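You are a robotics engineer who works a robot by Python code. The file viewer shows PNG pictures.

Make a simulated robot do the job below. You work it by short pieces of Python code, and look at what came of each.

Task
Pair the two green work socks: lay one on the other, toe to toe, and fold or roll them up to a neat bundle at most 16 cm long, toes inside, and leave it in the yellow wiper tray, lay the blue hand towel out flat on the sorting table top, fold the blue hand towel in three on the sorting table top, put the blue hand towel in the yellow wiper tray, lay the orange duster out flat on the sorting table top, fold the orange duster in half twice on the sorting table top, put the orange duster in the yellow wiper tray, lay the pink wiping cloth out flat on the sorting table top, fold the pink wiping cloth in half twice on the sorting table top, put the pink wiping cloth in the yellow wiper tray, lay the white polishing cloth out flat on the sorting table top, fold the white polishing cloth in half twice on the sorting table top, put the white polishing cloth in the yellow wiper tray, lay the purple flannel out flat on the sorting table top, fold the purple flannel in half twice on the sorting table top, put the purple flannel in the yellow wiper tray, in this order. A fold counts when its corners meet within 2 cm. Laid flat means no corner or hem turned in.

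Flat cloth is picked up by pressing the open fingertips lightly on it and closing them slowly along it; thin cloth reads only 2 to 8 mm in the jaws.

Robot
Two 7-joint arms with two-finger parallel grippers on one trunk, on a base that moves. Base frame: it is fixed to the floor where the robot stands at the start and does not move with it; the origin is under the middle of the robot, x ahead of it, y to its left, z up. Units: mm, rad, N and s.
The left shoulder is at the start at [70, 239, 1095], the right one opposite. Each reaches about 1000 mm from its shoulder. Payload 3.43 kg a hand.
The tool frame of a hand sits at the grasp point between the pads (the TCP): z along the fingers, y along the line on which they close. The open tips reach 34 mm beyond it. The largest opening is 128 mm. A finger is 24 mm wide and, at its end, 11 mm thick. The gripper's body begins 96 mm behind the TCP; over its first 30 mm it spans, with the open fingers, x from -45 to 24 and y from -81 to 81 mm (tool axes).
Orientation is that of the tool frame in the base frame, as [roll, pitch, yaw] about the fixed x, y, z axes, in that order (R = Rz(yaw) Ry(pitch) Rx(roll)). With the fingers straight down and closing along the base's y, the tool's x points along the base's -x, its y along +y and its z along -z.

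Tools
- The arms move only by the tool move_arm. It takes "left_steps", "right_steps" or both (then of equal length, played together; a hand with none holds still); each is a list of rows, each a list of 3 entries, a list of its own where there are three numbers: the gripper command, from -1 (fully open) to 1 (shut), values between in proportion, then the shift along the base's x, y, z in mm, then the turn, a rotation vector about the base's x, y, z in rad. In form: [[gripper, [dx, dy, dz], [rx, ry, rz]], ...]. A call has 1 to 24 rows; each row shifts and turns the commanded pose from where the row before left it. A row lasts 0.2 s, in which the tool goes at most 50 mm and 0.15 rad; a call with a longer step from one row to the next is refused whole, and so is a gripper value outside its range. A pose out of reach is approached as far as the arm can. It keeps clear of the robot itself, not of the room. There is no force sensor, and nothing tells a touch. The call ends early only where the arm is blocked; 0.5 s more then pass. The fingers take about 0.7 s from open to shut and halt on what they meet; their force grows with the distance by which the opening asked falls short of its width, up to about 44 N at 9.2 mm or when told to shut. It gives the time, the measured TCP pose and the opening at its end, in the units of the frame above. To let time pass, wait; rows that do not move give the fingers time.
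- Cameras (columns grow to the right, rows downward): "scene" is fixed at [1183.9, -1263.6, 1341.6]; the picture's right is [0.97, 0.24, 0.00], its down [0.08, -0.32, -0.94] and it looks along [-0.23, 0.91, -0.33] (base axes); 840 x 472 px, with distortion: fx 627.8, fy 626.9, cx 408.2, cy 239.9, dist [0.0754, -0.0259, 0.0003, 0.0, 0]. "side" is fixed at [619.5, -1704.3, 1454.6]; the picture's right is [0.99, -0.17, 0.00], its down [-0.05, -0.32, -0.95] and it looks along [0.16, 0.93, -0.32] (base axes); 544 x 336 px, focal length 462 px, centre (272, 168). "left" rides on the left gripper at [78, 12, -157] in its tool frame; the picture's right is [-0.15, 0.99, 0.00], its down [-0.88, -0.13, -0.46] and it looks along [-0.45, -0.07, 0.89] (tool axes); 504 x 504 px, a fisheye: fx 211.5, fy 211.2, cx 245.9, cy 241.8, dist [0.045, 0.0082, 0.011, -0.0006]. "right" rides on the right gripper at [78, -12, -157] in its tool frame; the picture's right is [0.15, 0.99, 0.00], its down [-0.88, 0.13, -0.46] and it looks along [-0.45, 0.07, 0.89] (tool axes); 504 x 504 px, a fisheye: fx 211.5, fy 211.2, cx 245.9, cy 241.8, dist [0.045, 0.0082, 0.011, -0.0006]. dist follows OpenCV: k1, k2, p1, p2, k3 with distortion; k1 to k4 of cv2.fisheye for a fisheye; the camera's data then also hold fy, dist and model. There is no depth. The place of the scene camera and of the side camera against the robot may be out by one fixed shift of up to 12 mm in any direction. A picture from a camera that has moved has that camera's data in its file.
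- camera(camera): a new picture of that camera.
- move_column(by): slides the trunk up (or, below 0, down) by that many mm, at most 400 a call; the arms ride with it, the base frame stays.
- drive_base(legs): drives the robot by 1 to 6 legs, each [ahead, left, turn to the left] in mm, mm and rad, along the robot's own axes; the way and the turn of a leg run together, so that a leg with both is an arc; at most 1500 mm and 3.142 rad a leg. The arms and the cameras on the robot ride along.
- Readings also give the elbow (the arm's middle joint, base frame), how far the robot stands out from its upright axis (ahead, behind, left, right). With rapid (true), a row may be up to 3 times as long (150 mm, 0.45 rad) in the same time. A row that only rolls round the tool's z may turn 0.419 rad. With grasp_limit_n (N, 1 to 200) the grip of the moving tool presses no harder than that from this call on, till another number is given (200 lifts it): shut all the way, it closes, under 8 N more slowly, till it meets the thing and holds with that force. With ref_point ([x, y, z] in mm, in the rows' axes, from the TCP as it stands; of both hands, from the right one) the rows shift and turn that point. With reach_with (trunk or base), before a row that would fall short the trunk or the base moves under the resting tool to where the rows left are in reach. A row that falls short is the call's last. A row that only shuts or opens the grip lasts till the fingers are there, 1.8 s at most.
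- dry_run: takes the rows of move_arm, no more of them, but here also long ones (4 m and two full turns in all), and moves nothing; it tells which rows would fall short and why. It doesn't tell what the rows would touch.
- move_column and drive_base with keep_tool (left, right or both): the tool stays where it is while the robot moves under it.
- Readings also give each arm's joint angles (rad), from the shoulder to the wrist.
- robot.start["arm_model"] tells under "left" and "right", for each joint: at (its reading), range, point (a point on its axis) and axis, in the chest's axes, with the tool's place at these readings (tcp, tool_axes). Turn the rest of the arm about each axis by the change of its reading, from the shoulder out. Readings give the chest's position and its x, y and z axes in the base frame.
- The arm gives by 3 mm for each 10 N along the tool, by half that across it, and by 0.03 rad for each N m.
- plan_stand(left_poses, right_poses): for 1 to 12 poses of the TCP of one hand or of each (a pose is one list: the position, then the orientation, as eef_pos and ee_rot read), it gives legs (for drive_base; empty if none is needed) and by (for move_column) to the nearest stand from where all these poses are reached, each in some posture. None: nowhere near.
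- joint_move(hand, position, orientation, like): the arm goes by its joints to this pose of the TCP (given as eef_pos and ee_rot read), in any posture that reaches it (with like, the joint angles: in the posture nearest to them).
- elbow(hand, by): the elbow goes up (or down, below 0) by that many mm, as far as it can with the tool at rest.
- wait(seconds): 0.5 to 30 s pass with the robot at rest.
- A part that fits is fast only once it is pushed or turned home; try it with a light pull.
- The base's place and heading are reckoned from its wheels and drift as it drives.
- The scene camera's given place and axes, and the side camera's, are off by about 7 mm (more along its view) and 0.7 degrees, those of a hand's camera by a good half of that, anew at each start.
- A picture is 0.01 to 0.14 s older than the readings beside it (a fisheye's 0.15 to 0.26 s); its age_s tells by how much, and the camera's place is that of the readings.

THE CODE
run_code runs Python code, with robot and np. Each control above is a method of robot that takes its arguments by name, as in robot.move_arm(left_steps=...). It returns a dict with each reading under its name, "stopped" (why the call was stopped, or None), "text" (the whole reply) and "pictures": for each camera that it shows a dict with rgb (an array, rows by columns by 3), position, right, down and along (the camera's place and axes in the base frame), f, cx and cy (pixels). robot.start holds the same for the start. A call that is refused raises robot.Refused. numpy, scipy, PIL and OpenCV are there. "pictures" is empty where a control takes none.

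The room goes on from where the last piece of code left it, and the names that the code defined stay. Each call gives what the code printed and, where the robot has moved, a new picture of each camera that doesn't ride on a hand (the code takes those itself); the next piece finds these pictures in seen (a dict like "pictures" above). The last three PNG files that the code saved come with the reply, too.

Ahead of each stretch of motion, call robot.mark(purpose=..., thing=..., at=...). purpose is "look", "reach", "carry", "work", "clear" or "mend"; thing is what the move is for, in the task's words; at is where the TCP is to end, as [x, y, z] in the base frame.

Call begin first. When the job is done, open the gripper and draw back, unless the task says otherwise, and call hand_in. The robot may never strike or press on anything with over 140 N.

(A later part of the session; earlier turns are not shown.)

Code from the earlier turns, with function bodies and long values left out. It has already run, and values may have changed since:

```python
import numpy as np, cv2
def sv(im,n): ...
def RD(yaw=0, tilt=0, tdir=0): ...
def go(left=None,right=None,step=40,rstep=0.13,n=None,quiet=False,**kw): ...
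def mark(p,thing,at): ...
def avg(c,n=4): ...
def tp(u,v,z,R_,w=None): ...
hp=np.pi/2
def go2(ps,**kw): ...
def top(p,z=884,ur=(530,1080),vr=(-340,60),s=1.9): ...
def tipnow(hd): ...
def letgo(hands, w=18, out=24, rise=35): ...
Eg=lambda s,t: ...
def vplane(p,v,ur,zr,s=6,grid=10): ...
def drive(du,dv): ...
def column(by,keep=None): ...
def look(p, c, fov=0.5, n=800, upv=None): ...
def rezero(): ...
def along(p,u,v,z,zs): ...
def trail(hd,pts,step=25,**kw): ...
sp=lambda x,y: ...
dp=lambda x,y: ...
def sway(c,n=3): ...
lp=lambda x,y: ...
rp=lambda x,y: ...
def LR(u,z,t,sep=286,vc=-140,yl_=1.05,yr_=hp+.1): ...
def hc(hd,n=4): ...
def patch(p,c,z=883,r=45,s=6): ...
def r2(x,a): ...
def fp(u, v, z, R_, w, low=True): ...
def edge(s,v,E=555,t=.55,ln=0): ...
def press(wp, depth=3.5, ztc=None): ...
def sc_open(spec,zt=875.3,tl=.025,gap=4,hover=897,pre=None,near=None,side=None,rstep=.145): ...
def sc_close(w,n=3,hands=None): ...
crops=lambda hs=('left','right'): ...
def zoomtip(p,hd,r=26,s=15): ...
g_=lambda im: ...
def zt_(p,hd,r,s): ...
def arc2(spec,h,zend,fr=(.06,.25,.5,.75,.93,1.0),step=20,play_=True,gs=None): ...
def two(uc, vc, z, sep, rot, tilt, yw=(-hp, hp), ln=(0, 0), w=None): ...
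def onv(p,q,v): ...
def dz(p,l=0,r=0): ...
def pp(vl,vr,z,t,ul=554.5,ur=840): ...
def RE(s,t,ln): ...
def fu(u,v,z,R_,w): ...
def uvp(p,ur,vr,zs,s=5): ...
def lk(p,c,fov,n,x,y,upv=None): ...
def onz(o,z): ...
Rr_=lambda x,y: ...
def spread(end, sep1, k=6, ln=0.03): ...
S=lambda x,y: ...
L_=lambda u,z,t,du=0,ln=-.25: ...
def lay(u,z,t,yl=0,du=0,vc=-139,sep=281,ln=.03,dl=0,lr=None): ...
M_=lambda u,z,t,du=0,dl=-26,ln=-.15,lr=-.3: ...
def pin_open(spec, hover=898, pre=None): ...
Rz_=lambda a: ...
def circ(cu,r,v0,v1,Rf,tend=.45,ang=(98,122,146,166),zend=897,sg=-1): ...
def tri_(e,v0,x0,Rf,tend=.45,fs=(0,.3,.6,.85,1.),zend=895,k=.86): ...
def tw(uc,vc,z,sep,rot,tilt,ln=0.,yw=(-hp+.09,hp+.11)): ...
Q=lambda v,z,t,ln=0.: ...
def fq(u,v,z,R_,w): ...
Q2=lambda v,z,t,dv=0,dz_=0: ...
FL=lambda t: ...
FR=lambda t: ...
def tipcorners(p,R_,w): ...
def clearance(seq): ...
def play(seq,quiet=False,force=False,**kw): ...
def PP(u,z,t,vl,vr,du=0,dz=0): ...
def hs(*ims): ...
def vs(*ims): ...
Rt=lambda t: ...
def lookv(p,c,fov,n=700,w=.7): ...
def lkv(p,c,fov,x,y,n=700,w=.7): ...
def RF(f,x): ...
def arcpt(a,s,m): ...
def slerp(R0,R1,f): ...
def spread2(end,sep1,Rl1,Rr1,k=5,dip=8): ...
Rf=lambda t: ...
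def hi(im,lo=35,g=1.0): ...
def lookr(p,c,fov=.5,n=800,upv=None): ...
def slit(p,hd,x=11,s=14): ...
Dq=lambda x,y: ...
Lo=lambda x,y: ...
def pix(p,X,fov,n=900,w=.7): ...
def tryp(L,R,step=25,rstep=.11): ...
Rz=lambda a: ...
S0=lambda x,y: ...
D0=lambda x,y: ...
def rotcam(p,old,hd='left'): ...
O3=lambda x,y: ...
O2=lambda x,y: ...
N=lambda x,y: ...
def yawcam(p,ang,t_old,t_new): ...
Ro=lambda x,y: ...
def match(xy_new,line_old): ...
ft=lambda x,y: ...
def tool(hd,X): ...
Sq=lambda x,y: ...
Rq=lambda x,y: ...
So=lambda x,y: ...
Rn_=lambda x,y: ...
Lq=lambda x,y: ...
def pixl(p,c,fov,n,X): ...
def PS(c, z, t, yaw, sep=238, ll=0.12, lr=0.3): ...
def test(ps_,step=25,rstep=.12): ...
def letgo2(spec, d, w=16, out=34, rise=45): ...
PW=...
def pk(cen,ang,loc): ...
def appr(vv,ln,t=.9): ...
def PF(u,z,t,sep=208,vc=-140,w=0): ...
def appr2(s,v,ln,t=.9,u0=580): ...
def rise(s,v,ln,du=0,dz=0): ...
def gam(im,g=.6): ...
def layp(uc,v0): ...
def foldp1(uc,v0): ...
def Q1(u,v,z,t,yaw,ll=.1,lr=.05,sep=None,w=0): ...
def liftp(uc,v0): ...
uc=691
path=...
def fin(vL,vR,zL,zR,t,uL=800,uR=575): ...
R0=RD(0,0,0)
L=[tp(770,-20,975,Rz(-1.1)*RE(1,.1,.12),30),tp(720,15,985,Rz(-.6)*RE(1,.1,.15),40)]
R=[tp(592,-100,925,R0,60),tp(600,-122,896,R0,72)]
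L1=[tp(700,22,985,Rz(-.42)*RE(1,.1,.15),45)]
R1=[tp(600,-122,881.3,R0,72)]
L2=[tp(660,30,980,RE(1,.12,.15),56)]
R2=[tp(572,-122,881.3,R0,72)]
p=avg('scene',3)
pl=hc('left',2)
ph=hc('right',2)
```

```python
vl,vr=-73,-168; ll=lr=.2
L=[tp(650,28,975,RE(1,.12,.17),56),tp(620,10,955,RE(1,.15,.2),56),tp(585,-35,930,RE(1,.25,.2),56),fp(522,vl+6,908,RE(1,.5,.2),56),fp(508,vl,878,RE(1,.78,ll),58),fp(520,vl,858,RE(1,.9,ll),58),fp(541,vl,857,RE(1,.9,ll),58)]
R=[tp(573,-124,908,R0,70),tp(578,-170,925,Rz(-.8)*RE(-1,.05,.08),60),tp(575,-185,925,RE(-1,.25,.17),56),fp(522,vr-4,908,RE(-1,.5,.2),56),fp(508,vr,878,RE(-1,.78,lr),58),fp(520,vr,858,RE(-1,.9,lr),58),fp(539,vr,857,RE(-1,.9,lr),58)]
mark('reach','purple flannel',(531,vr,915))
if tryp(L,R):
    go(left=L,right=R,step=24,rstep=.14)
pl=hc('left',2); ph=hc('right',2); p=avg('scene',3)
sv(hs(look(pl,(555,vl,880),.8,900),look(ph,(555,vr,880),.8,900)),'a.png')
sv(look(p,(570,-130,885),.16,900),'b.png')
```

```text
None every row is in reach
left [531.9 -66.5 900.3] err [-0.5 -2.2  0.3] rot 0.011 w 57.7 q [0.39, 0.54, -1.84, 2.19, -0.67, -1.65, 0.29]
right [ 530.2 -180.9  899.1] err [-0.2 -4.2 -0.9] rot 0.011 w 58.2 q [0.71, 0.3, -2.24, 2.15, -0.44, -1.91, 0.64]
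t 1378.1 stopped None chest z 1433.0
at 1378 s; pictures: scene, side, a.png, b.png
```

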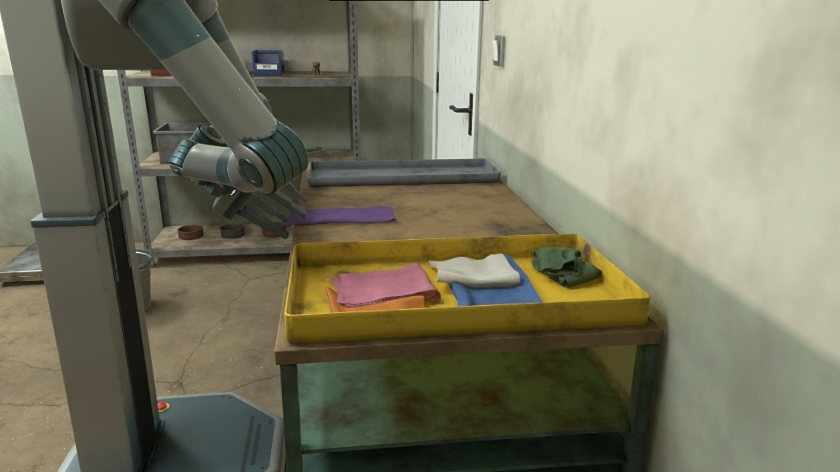

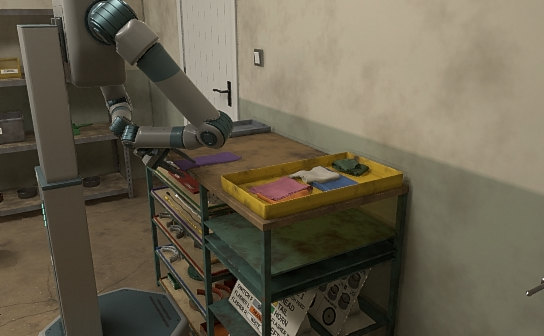

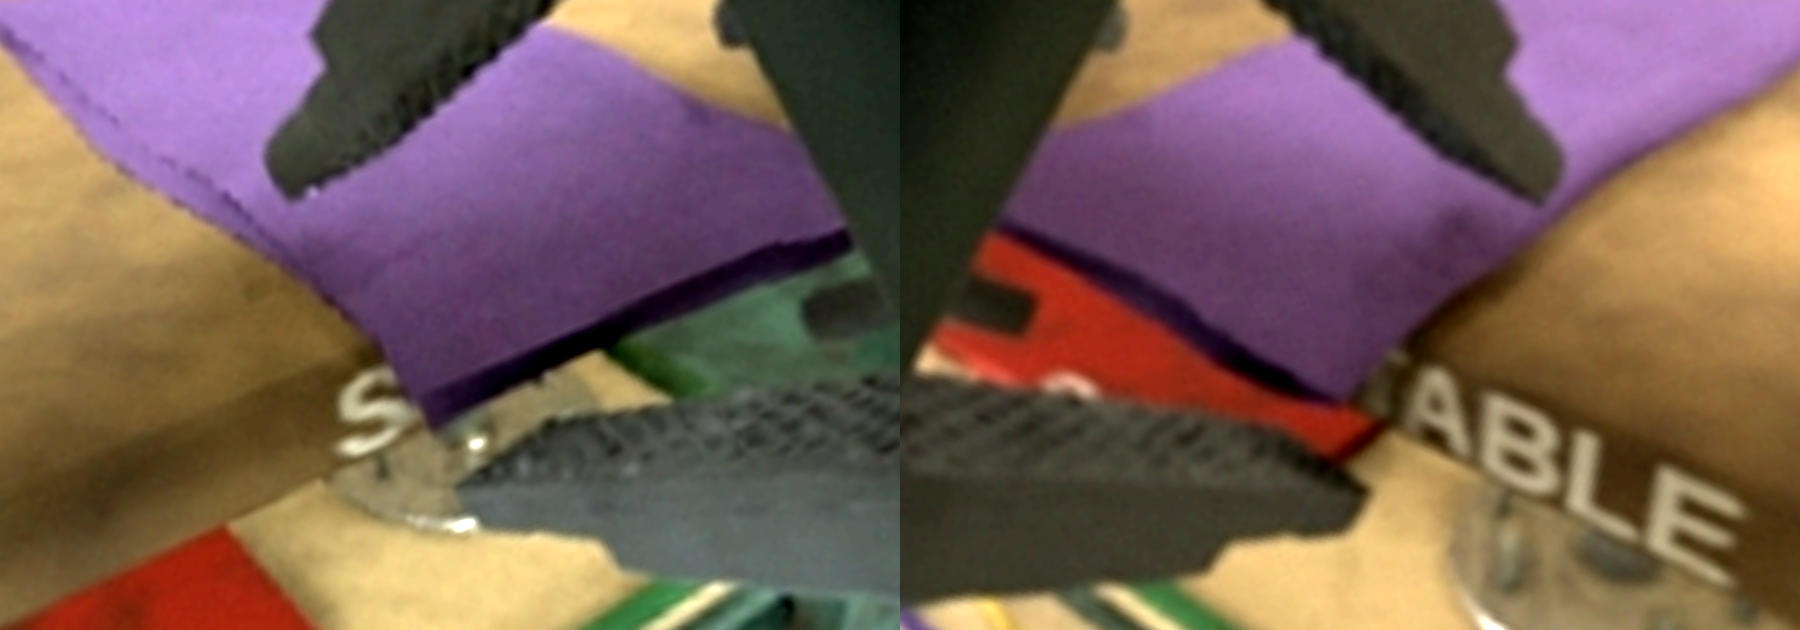

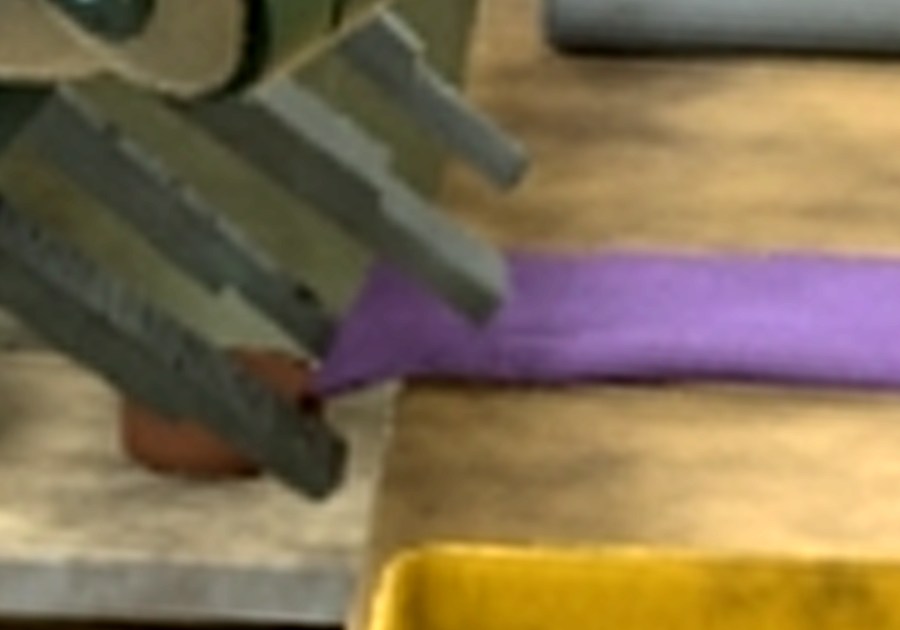

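```python
vr=-165.5
go(left=rise(1,vl,ll,1.5,-.5),right=rise(-1,vr,lr,.5,.5),step=7)
pl=hc('left',3); ph=hc('right',3); p=avg('scene',4)
sv(hs(gam(look(pl,(550,vl,897),.5,900),.75),gam(look(ph,(550,vr-3,897),.5,900),.75)),'a.png')
sv(gam(look(p,(570,-130,890),.11,900),.8),'b.png')
```

```text
left [530.2 -69.5 915. ] err [-1.7 -0.7  0.3] rot 0.013 w 9.6 q [0.39, 0.53, -1.83, 2.23, -0.66, -1.68, 0.26]
right [ 530.9 -173.4  914.7] err [-0.  -3.7 -1. ] rot 0.015 w 9.8 q [0.52, 0.39, -1.99, 2.18, -0.58, -1.82, 0.37]
t 1380.5 stopped None chest z 1433.2
at 1380 s; pictures: scene, side, a.png, b.png
```

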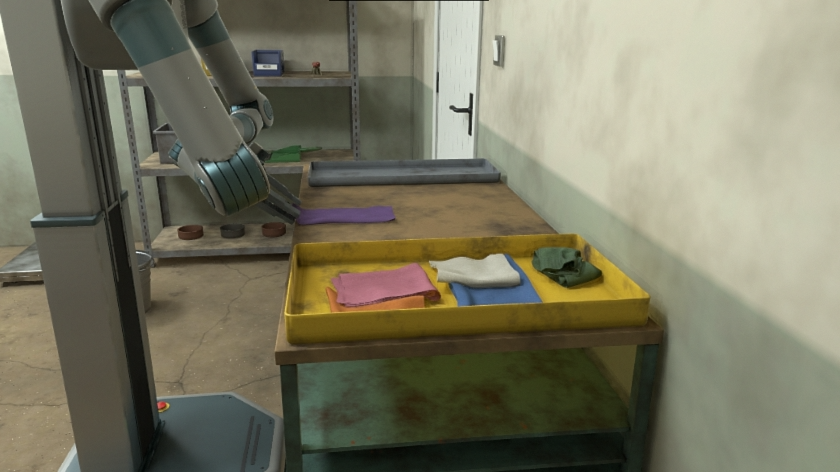

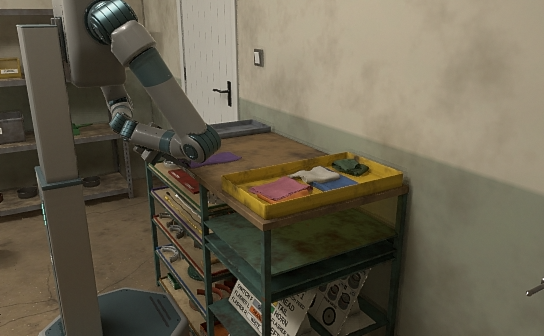

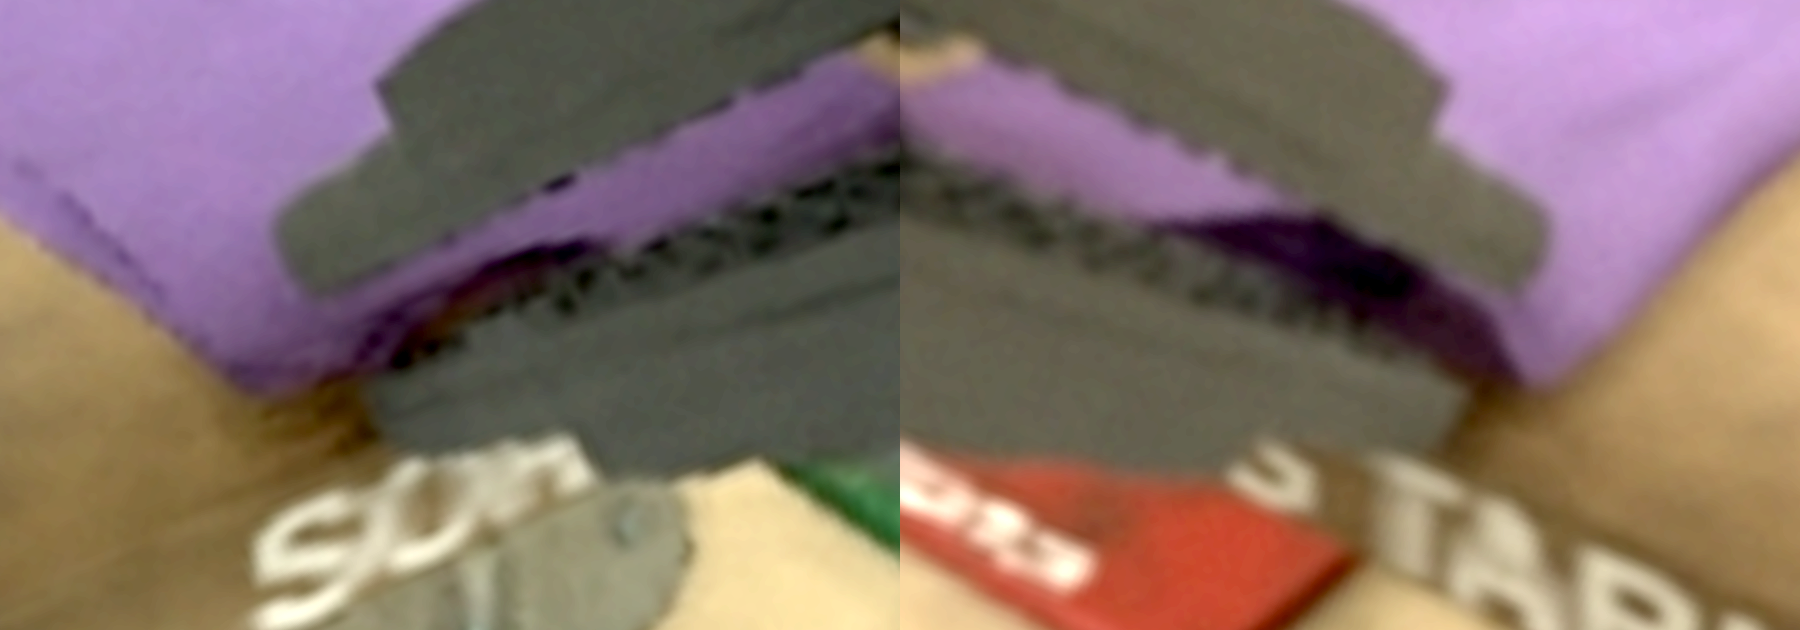

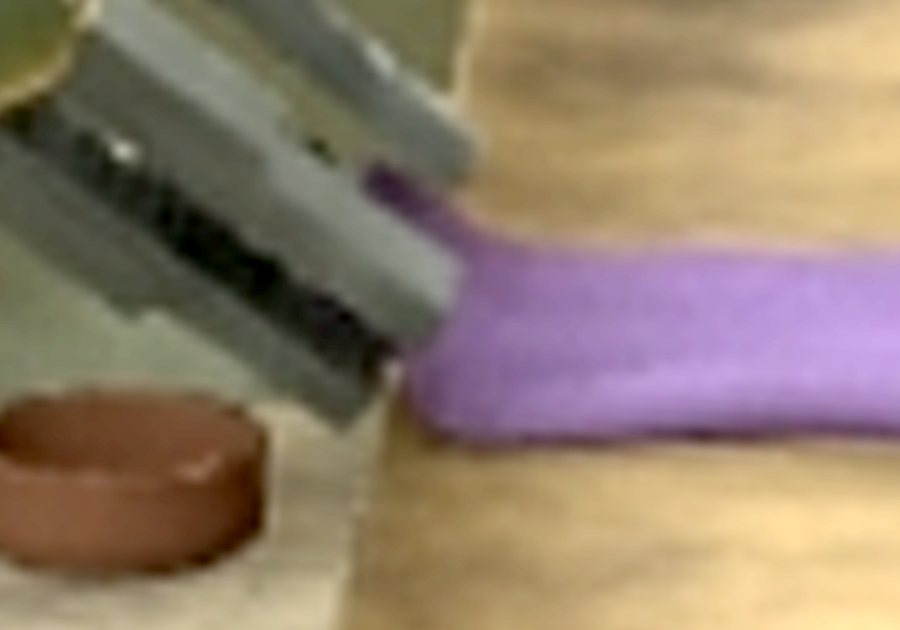

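```python
go(left=[tp(559,vl,893.5,RE(1,.9,ll),0)],right=[tp(557.5,vr,894.5,RE(-1,.9,lr),0)],n=[3])
def Q2_(u,z,t,du=0,dv=0,l=.2): return (tp(u+1+du,vl+dv,z,RE(1,t,l),0),tp(u,vr+dv,z,RE(-1,t,l),0))
path=[Q2_(578,942,.58),Q2_(618,977,.28),Q2_(664,987,0),Q2_(708,973,-.25),Q2_(741,942,-.42),Q2_(754,918,-.5)]
mark('work','purple flannel',(772,vr,923))
t_=test(path+[Q2_(772,894,-.5)]); print(t_)
if 'every' in t_[1]: go2(path,step=18,rstep=.11)
p=avg('scene',3); pl=hc('left',3); ph=hc('right',3)
sv(hs(top(pl,883,(640,830),(-150,-20),4.5),top(ph,883,(640,830),(-230,-100),4.5)),'a.png')
sv(look(p,(720,-130,900),.2,1000),'b.png')
```

```text
left [531.8 -69.2 913.6] err [-0.6 -0.4 -0.6] rot 0.010 w 2.2 q [0.39, 0.53, -1.83, 2.22, -0.66, -1.67, 0.27]
right [ 531.7 -173.6  914.6] err [ 0.9 -3.9 -0.6] rot 0.008 w 2.3 q [0.5, 0.4, -1.96, 2.18, -0.59, -1.79, 0.35]
t 1383.0 stopped None chest z 1433.4
(None, 'every row is in reach')
left [771.3 -68.2 945.3] err [-0.  -1.1 -1.9] rot 0.011 w 2.2 q [0.97, 0.3, -1.24, 1.18, 1.49, -1.68, -0.8]
right [ 771.4 -172.9  945.3] err [ 1.1 -1.5 -1.9] rot 0.013 w 2.3 q [0.98, 0.24, -1.27, 1.16, 1.49, -1.65, -0.78]
t 1387.8 stopped None chest z 1433.2
at 1388 s; pictures: scene, side, a.png, b.png
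```

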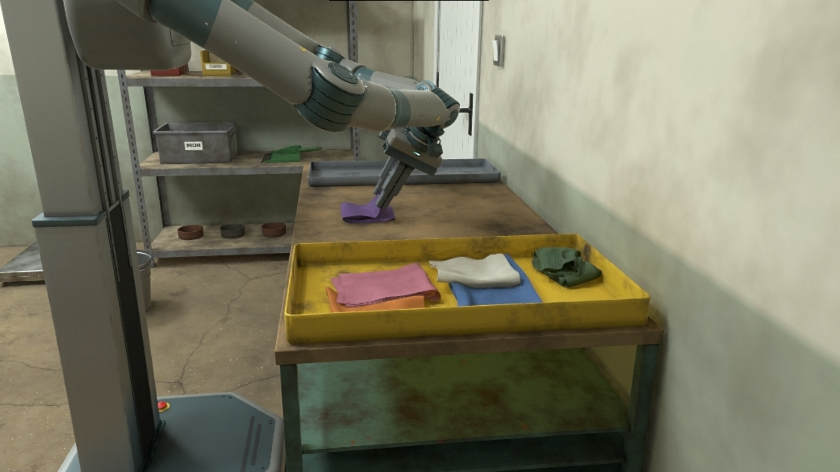

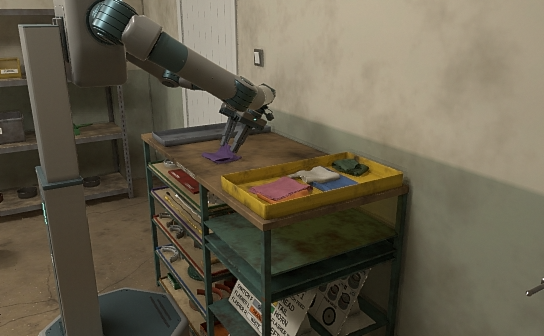

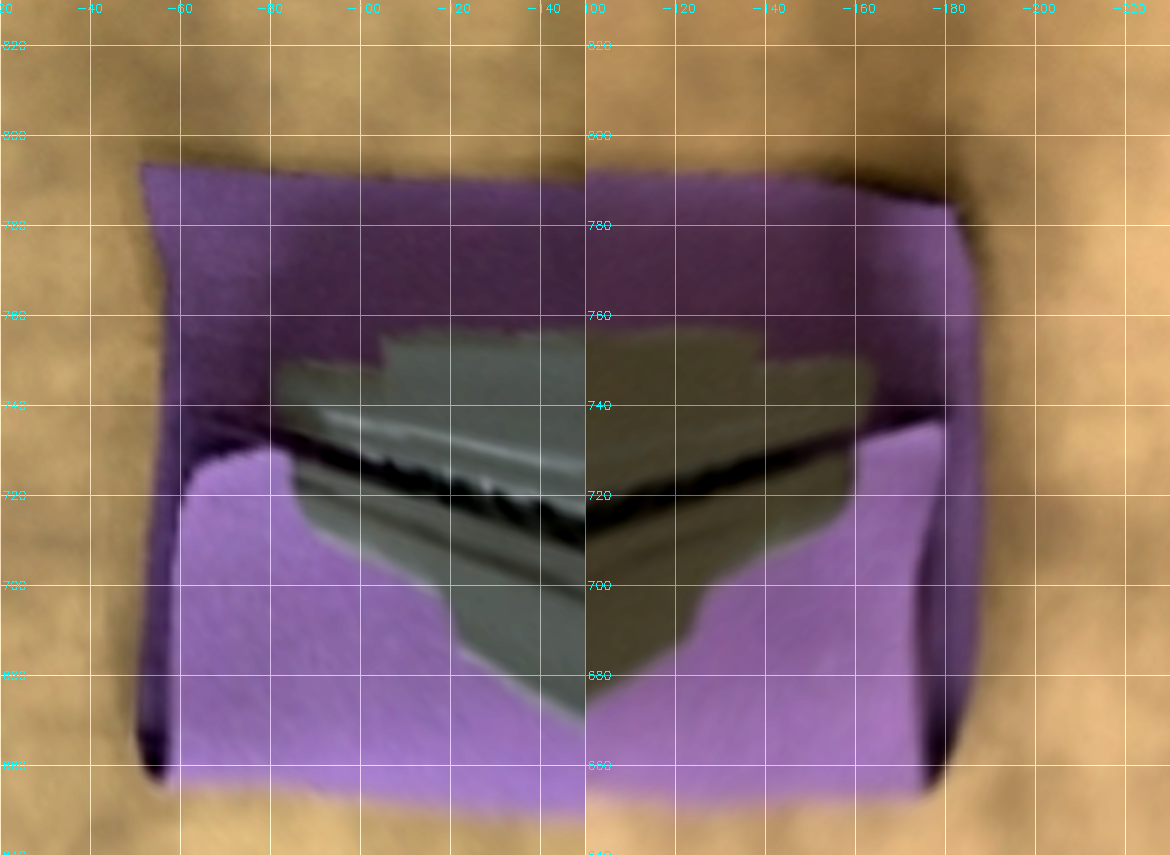

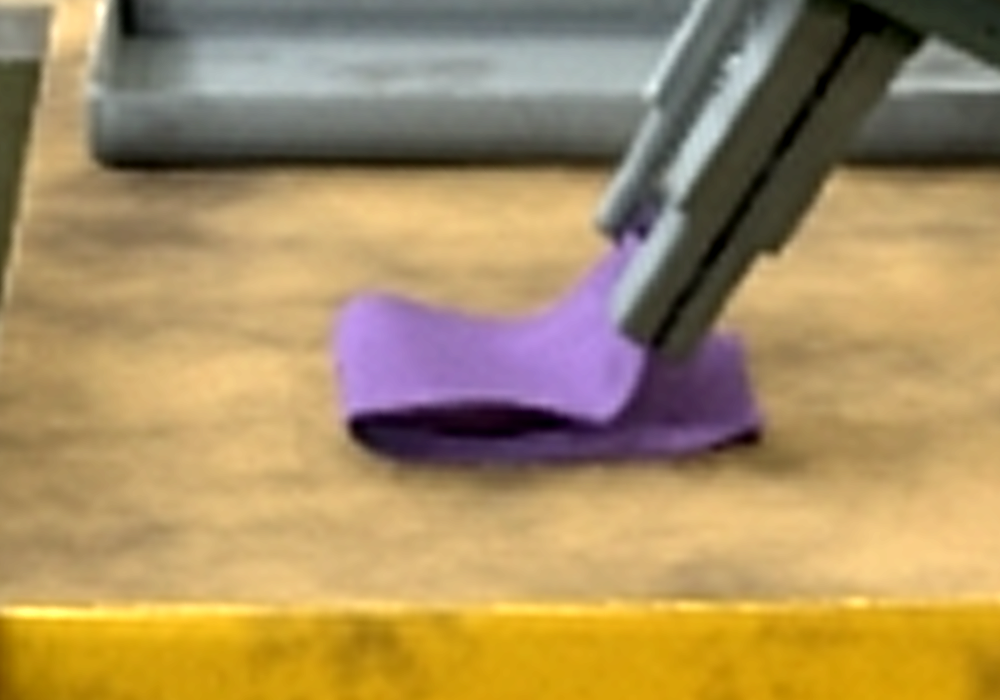

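```python
go(left=[tp(763,vl+1,905,RE(1,-.5,.2),0),tp(769,vl+1.5,894,RE(1,-.5,.2),0)],right=[tp(760,vr,906,RE(-1,-.5,.2),0),tp(765,vr,896,RE(-1,-.5,.2),0)],step=8)
mark('clear','purple flannel',(795,vr,980))
letgo2({'left':(lambda t:RE(1,-t,.2),.5),'right':(lambda t:RE(-1,-t,.2),.5)},(1,0),w=18,out=34,rise=55)
p=avg('scene',3); pl=hc('left',3); ph=hc('right',3)
sv(hs(top(pl,887,(640,830),(-170,-20),4.5),top(ph,887,(640,830),(-230,-80),4.5)),'a.png')
sv(look(p,(720,-130,890),.17,1000),'b.png')
print(tipnow('left'),tipnow('right'))
```

```text
left [785.7 -66.7 924.4] err [ 0.4 -1.1  1.2] rot 0.017 w 2.0 q [0.97, 0.25, -1.25, 1.04, 1.47, -1.67, -0.9]
right [ 780.6 -174.4  922.7] err [-0.7 -2.9 -2.5] rot 0.013 w 2.3 q [0.98, 0.2, -1.28, 1.04, 1.47, -1.63, -0.86]
t 1389.2 stopped None chest z 1432.0
[794.04496251 -71.32149546 949.88059056] [ 790.04496251 -165.67850454  951.88059056]
at 1392 s; pictures: scene, side, a.png, b.png
```

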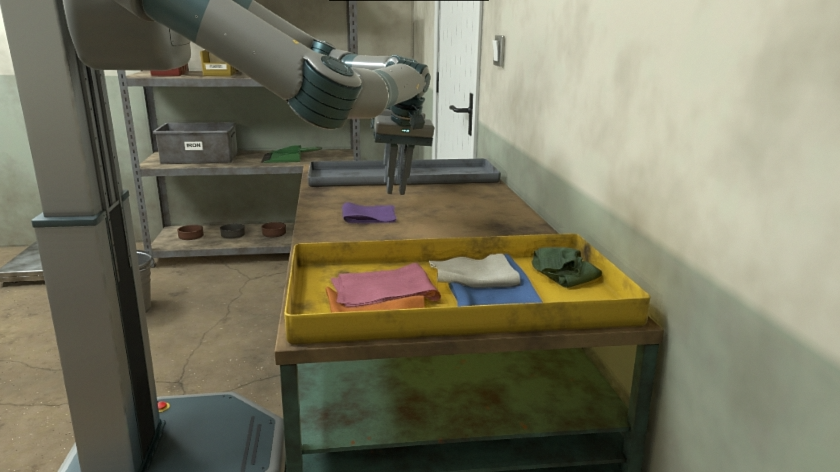

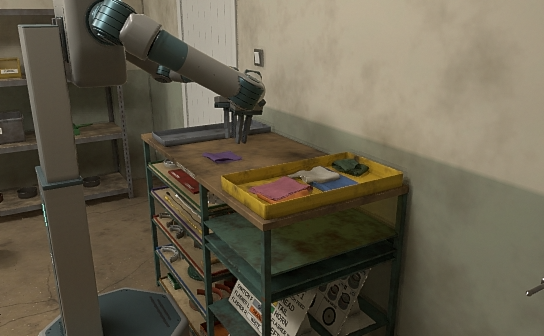

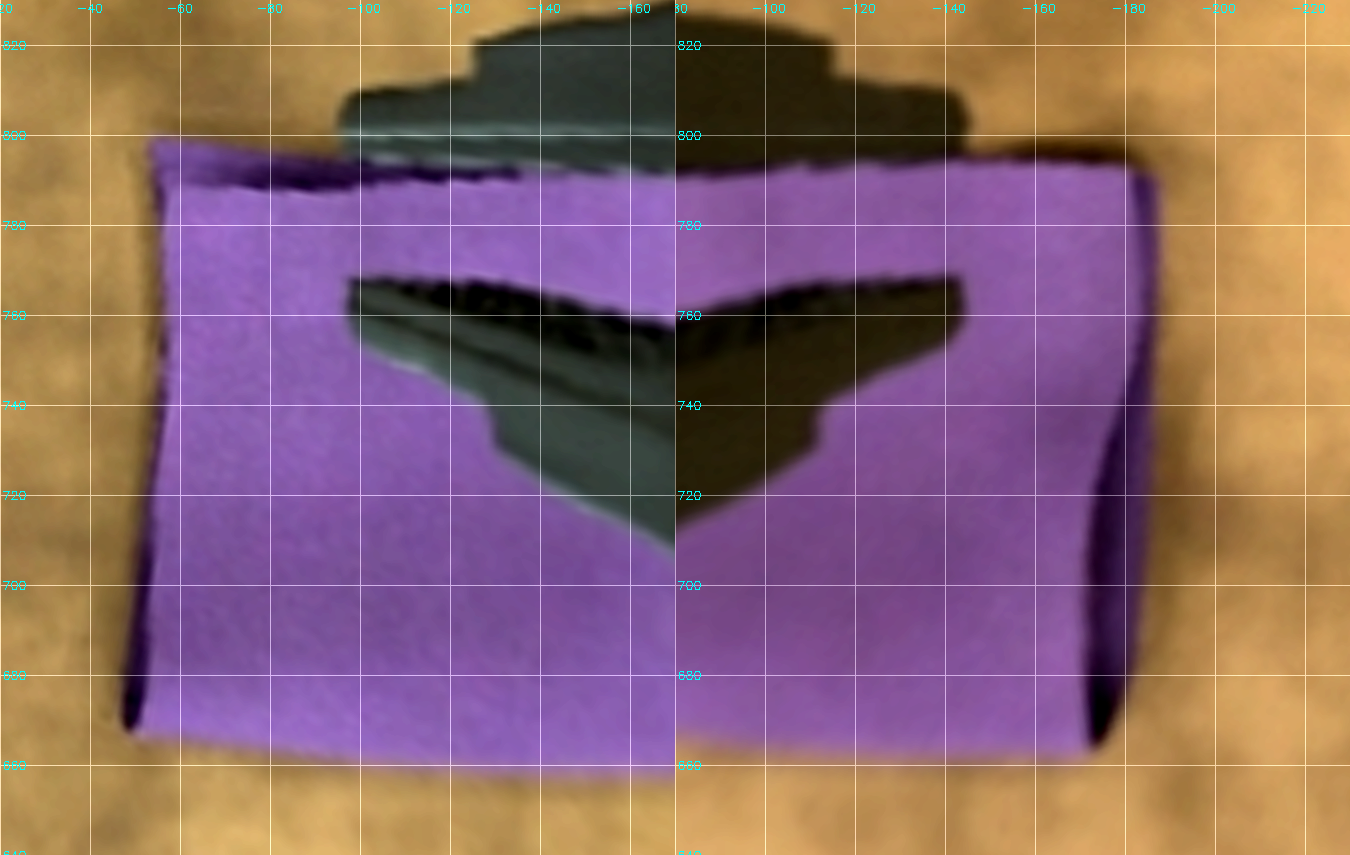

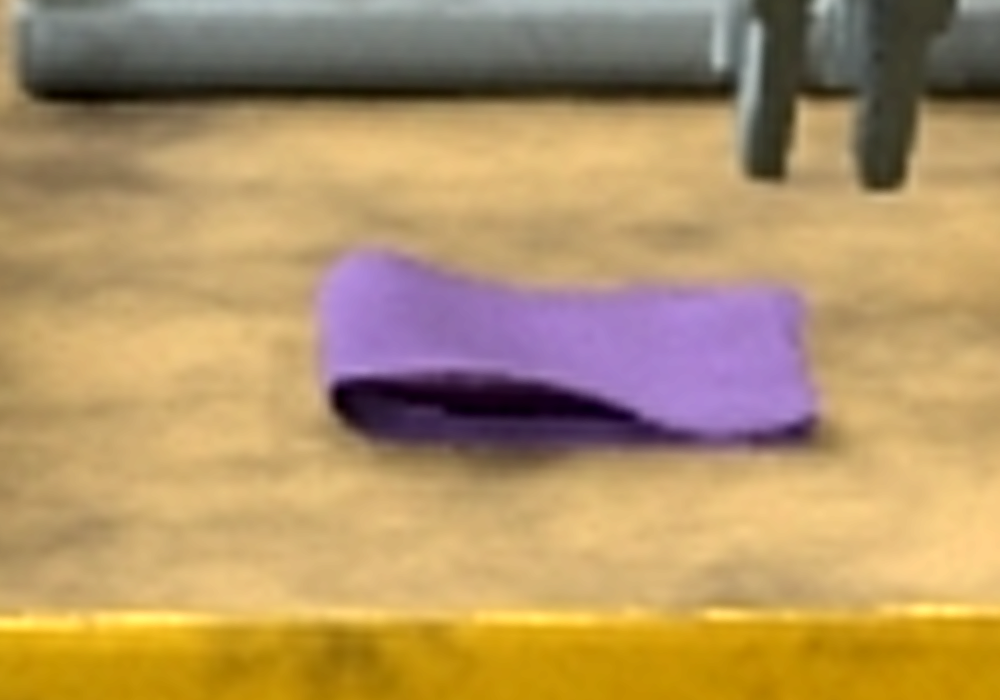

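```python
robot.wait(seconds=1.0)
C=np.array((729.,-119.)); loc=(22,0); zc=882.8; wq=64; E=np.array((598.,-165.))
L=[tp(790,10,985,RE(1,0,.15),40),tp(770,110,1020,RE(1,0,.05),60),tp(765,130,1030,RE(1,0,0),70)]
R=[tp(778,-160,950,Rz(-.55)*RE(-1,0,.12),40),tp(756,-125,925,RD(.15,0,0),wq),tp(*(pk(C,0,loc)+(0,2.5)),903,R0,wq)]
dr_=[]
for f_ in (.2,.4,.6,.8,1):
    cen=C+(E-C)*f_; an=hp*min(1,f_*1.25)
    dr_.append(tp(*(pk(cen,an,loc)+(0,2.5)),zc,RD(an,0,0),wq))
mark('reach','purple flannel',(751,-117,917))
if tryp(L,R):
    go(left=L,right=R,step=35,rstep=.14,quiet=True)
    go(right=[tp(*(pk(C,0,loc)+(0,2.5)),zc,R0,wq)],step=7)
    mark('work','purple flannel',(598,-141,917))
    go(right=dr_[:2],step=10,rstep=.085)
p=avg('scene',3); ph=hc('right',3)
sv(top(ph,887,(560,820),(-260,-20),3.6),'a.png')
sv(look(p,(690,-130,890),.2,1000),'b.png')
```

```text
None every row is in reach
left [ 763.8  127.5 1061.5] err [-1.2 -2.5 -2.5] rot 0.008 w 70.1 q [1.06, 0.84, -1.22, 1.93, 1.25, -1.64, -0.55]
right [ 751.7 -117.9  916. ] err [ 0.7 -1.4 -0.8] rot 0.014 w 63.7 q [0.77, 0.16, -1.18, 1.54, 0.77, -1.71, 1.14]
t 1397.7 stopped None chest z 1428.7
left [ 764.   127.5 1061.3] err [-1.  -2.5 -2.7] rot 0.008 w 70.1 q [1.06, 0.84, -1.22, 1.93, 1.25, -1.64, -0.55]
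right [ 693.8 -120.9  916.3] err [ 1.6 -1.5 -0.5] rot 0.009 w 64.0 q [0.83, 0.24, -1.38, 1.72, 0.86, -1.66, 0.58]
t 1400.2 stopped None chest z 1428.9
at 1400 s; pictures: scene, side, a.png, b.png
```

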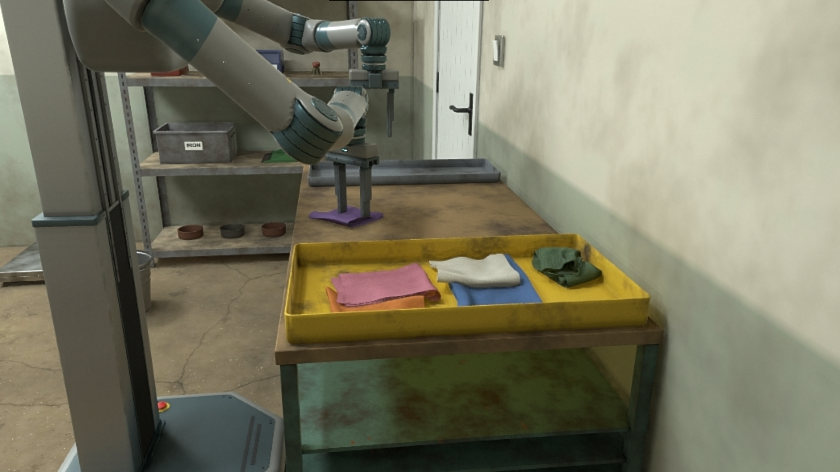

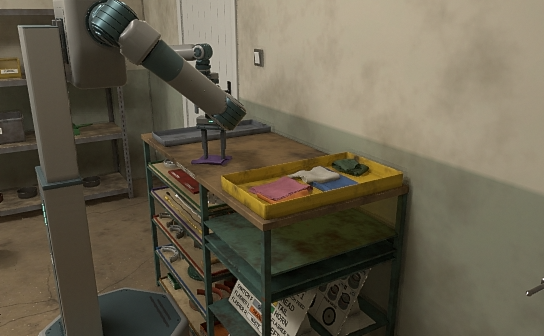

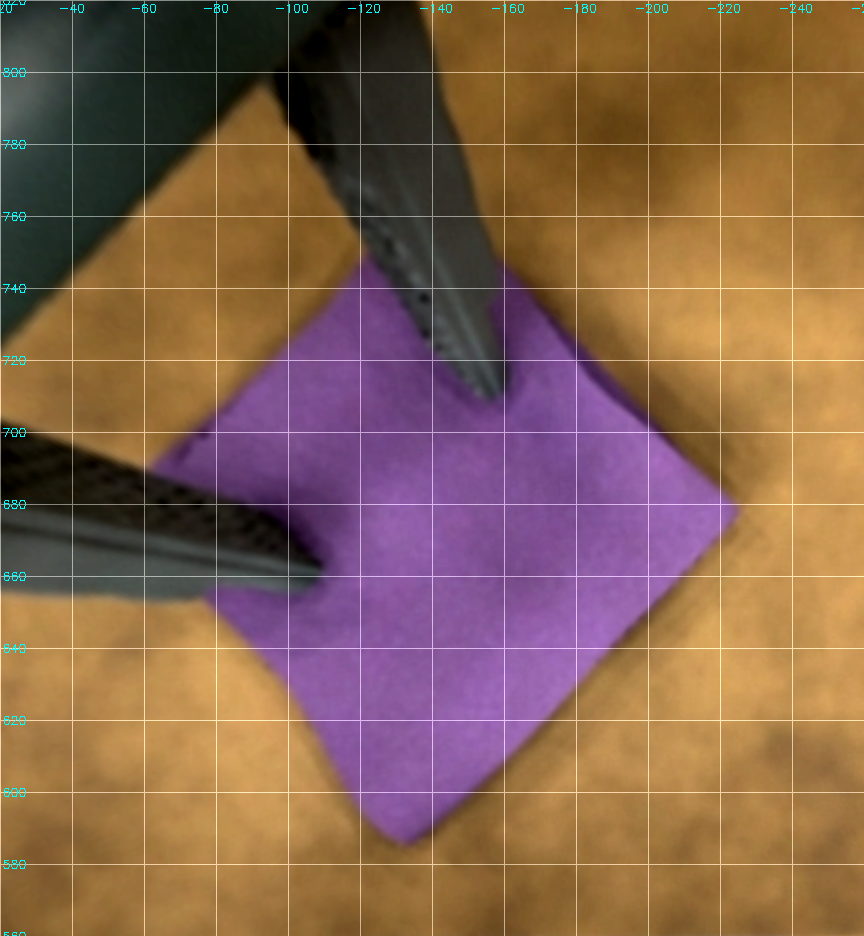

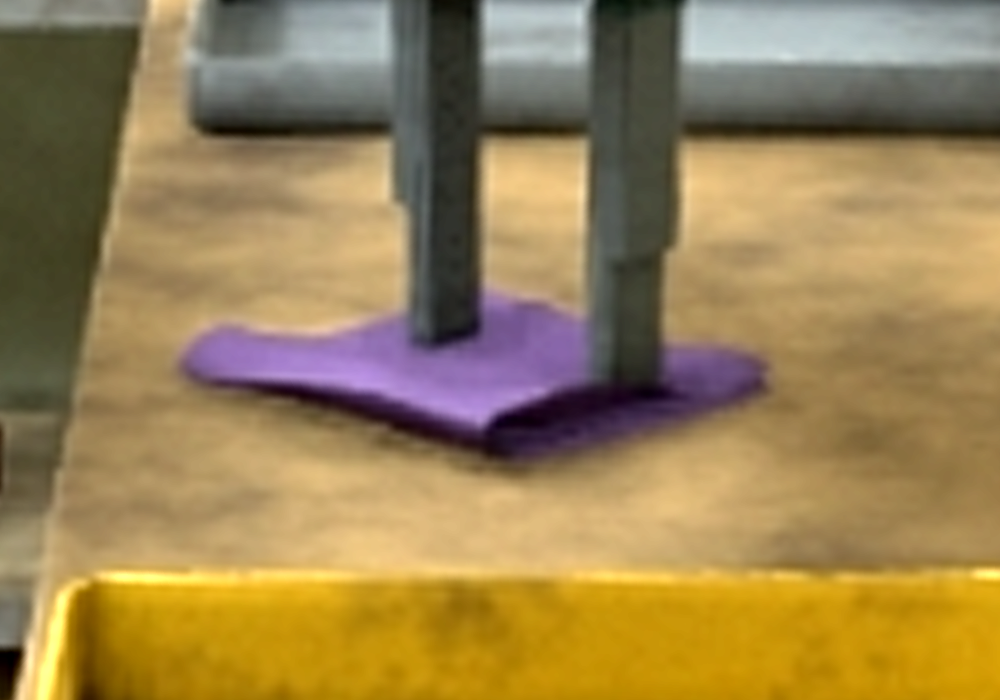

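```python
go(right=dr_[2:],step=10,rstep=.085)
p=avg('scene',3); ph=hc('right',3)
sv(top(ph,885,(490,720),(-280,-50),4),'a.png')
sv(look(p,(600,-165,890),.18,1000),'b.png')
```

```text
left [ 763.9  127.4 1061.3] err [-1.1 -2.6 -2.7] rot 0.008 w 70.1 q [1.06, 0.84, -1.22, 1.93, 1.25, -1.64, -0.55]
right [ 598.6 -141.8  917.1] err [ 0.6 -1.3  0.3] rot 0.014 w 64.0 q [0.87, 0.32, -1.59, 1.99, 0.86, -1.62, 0.08]
t 1403.2 stopped None chest z 1428.9
at 1403 s; pictures: scene, side, a.png, b.png
```

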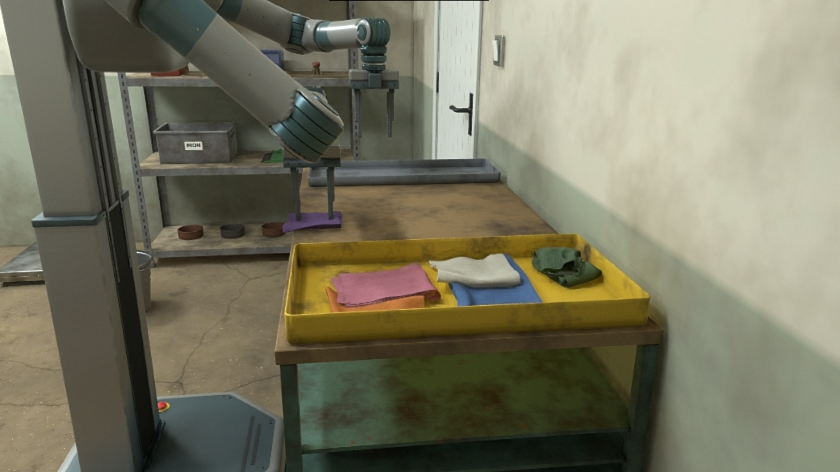

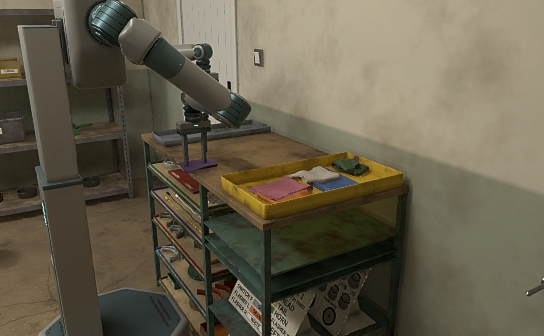

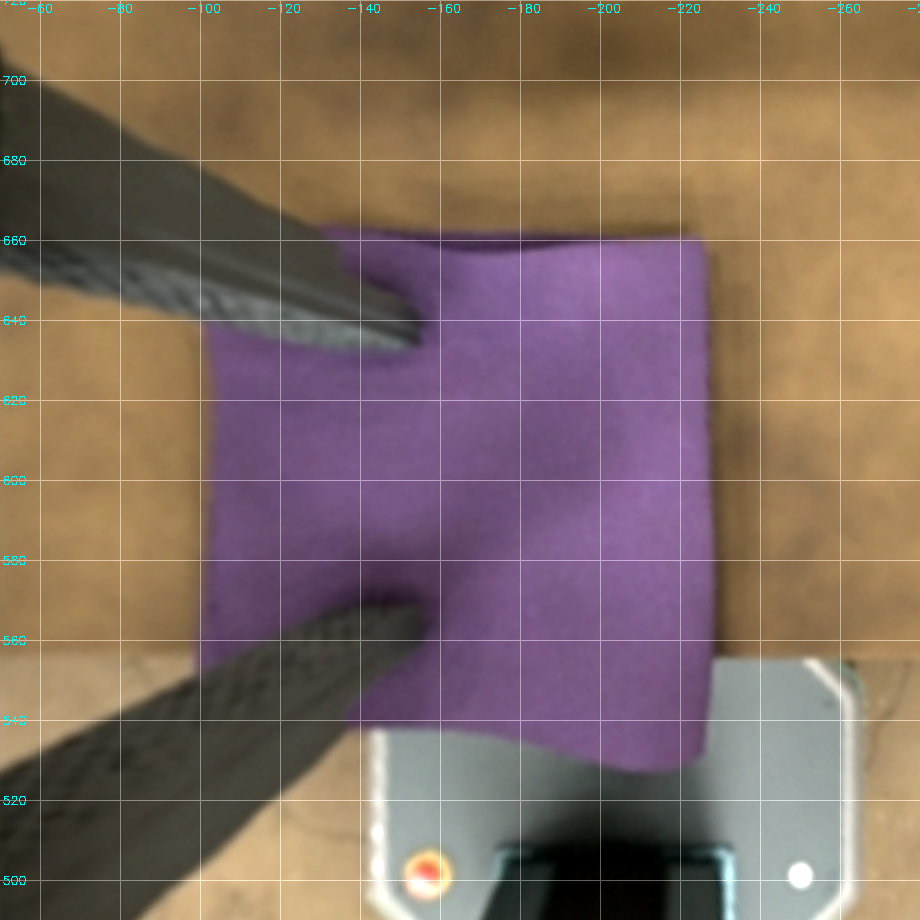

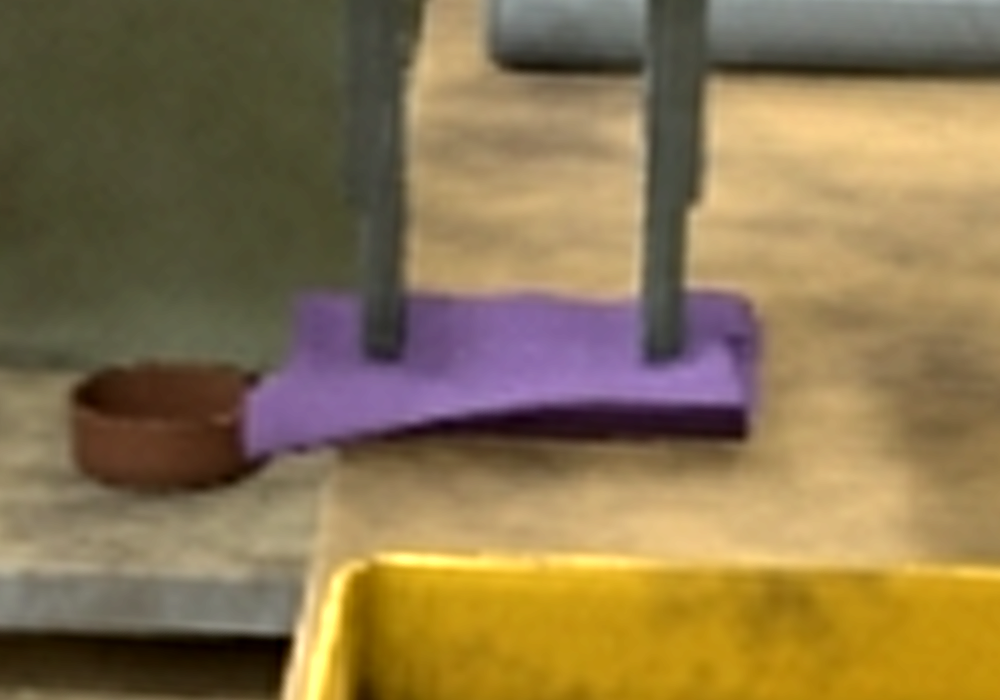

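```python
go(right=[tp(593,-140.5,zc,RD(hp,0,0),wq)],step=10,quiet=True)
vv=-145; ln=.12
ps=[tp(593,-141,910,RD(hp,0,0),60),fp(522,vv,912,RE(-1,.5,ln*.6),58),fp(506,vv,878,RE(-1,.78,ln),58),fp(520,vv,858,RE(-1,.9,ln),58),fp(540,vv,857,RE(-1,.9,ln),58)]
mark('reach','purple flannel',(531,vv,915))
if tryp(None,ps): go(right=ps,step=24,rstep=.12)
p=avg('scene',3); ph=hc('right',3)
sv(look(p,(590,-165,890),.17,900),'b.png')
sv(gam(look(ph,(560,vv,885),1.0,1000),.8),'a.png')
```

```text
None every row is in reach
left [ 764.3  127.6 1061.7] err [-0.7 -2.4 -2.3] rot 0.009 w 70.1 q [1.06, 0.84, -1.22, 1.92, 1.25, -1.64, -0.56]
right [ 533.  -152.   900.2] err [ 1.6 -1.7 -0.3] rot 0.015 w 58.1 q [0.56, 0.28, -2.04, 2.12, -0.49, -1.91, 0.37]
t 1406.7 stopped None chest z 1428.2
at 1407 s; pictures: scene, side, b.png, a.png
```

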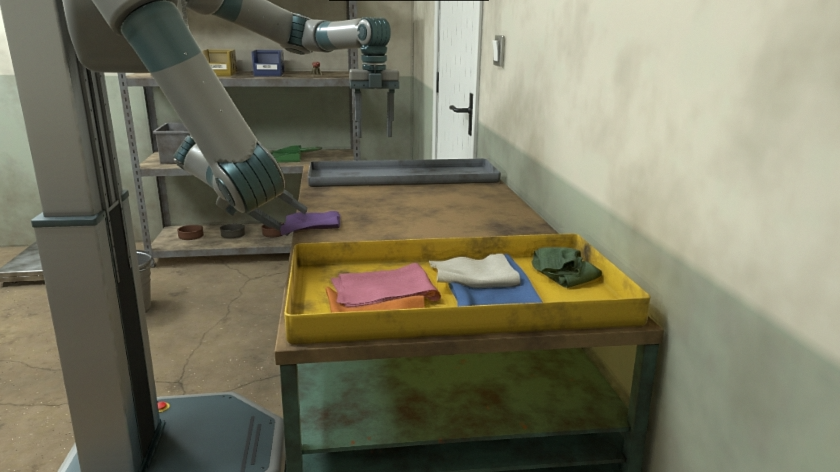

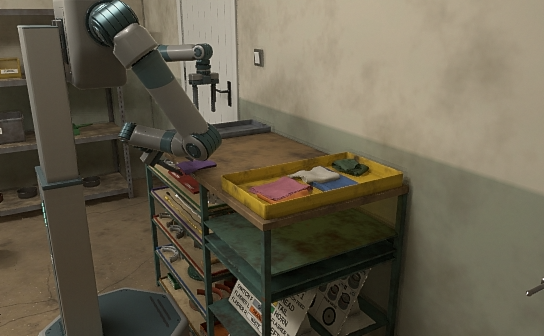

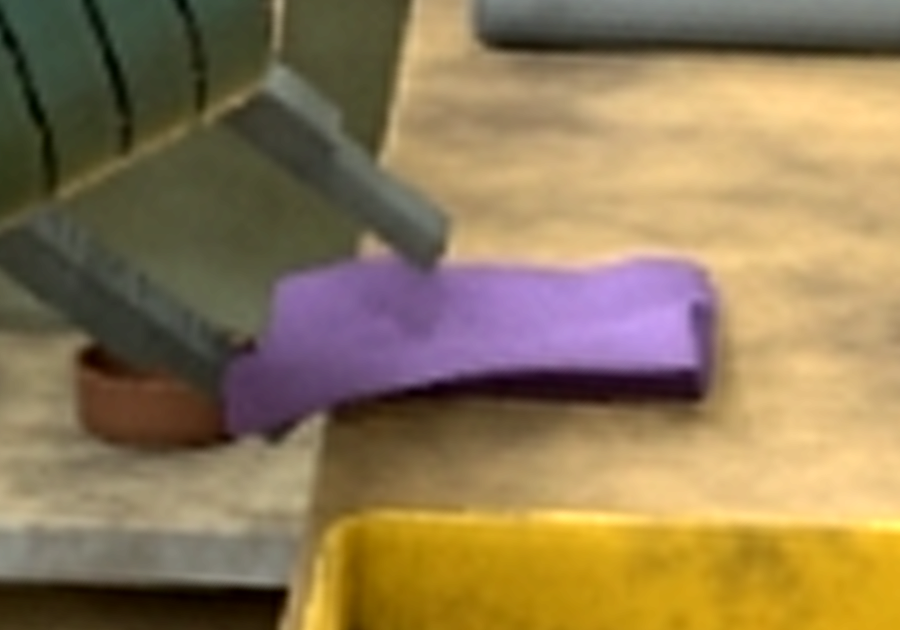

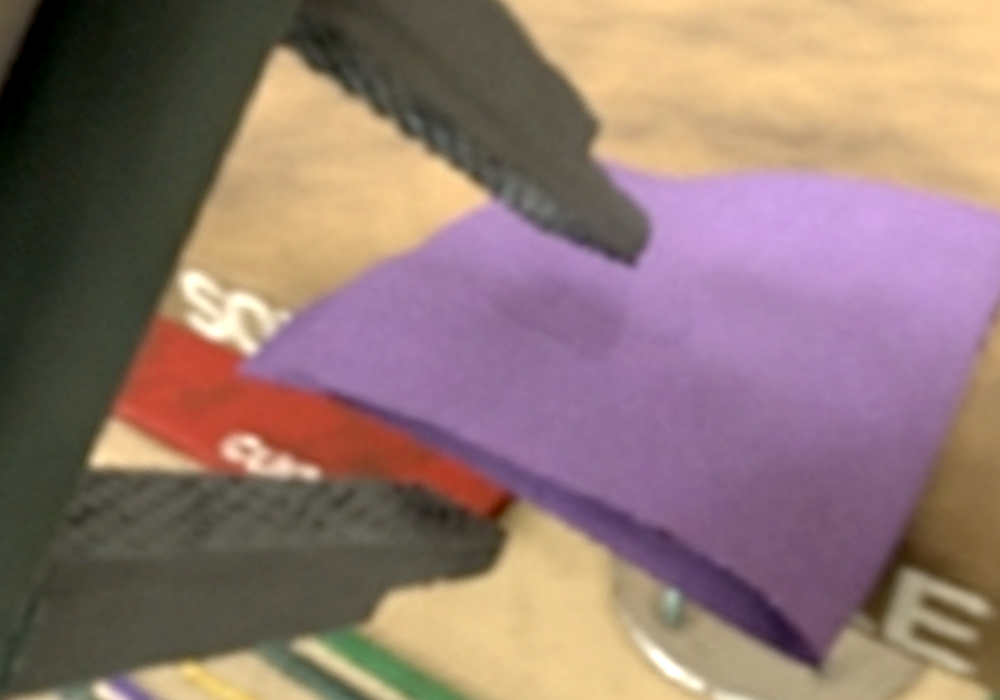

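```python
ps=rise(-1,vv,ln,0,.8); ps[-1]=tp(558,vv,895.3,RE(-1,.9,ln),12)
go(right=ps,step=7)
ph=hc('right',3); p=avg('scene',4)
sv(gam(look(ph,(552,vv-2,897),.7,1000),.75),'a.png')
sv(gam(look(p,(590,-165,890),.15,900),.85),'b.png')
```

```text
left [ 763.8  129.4 1062.4] err [-1.2 -0.6 -1.6] rot 0.009 w 70.1 q [1.06, 0.84, -1.22, 1.92, 1.25, -1.64, -0.56]
right [ 532.8 -149.1  915.5] err [ 1.4 -1.6 -0.8] rot 0.014 w 12.0 q [0.39, 0.34, -1.82, 2.15, -0.62, -1.83, 0.14]
t 1408.7 stopped None chest z 1428.7
at 1409 s; pictures: scene, side, a.png, b.png
```

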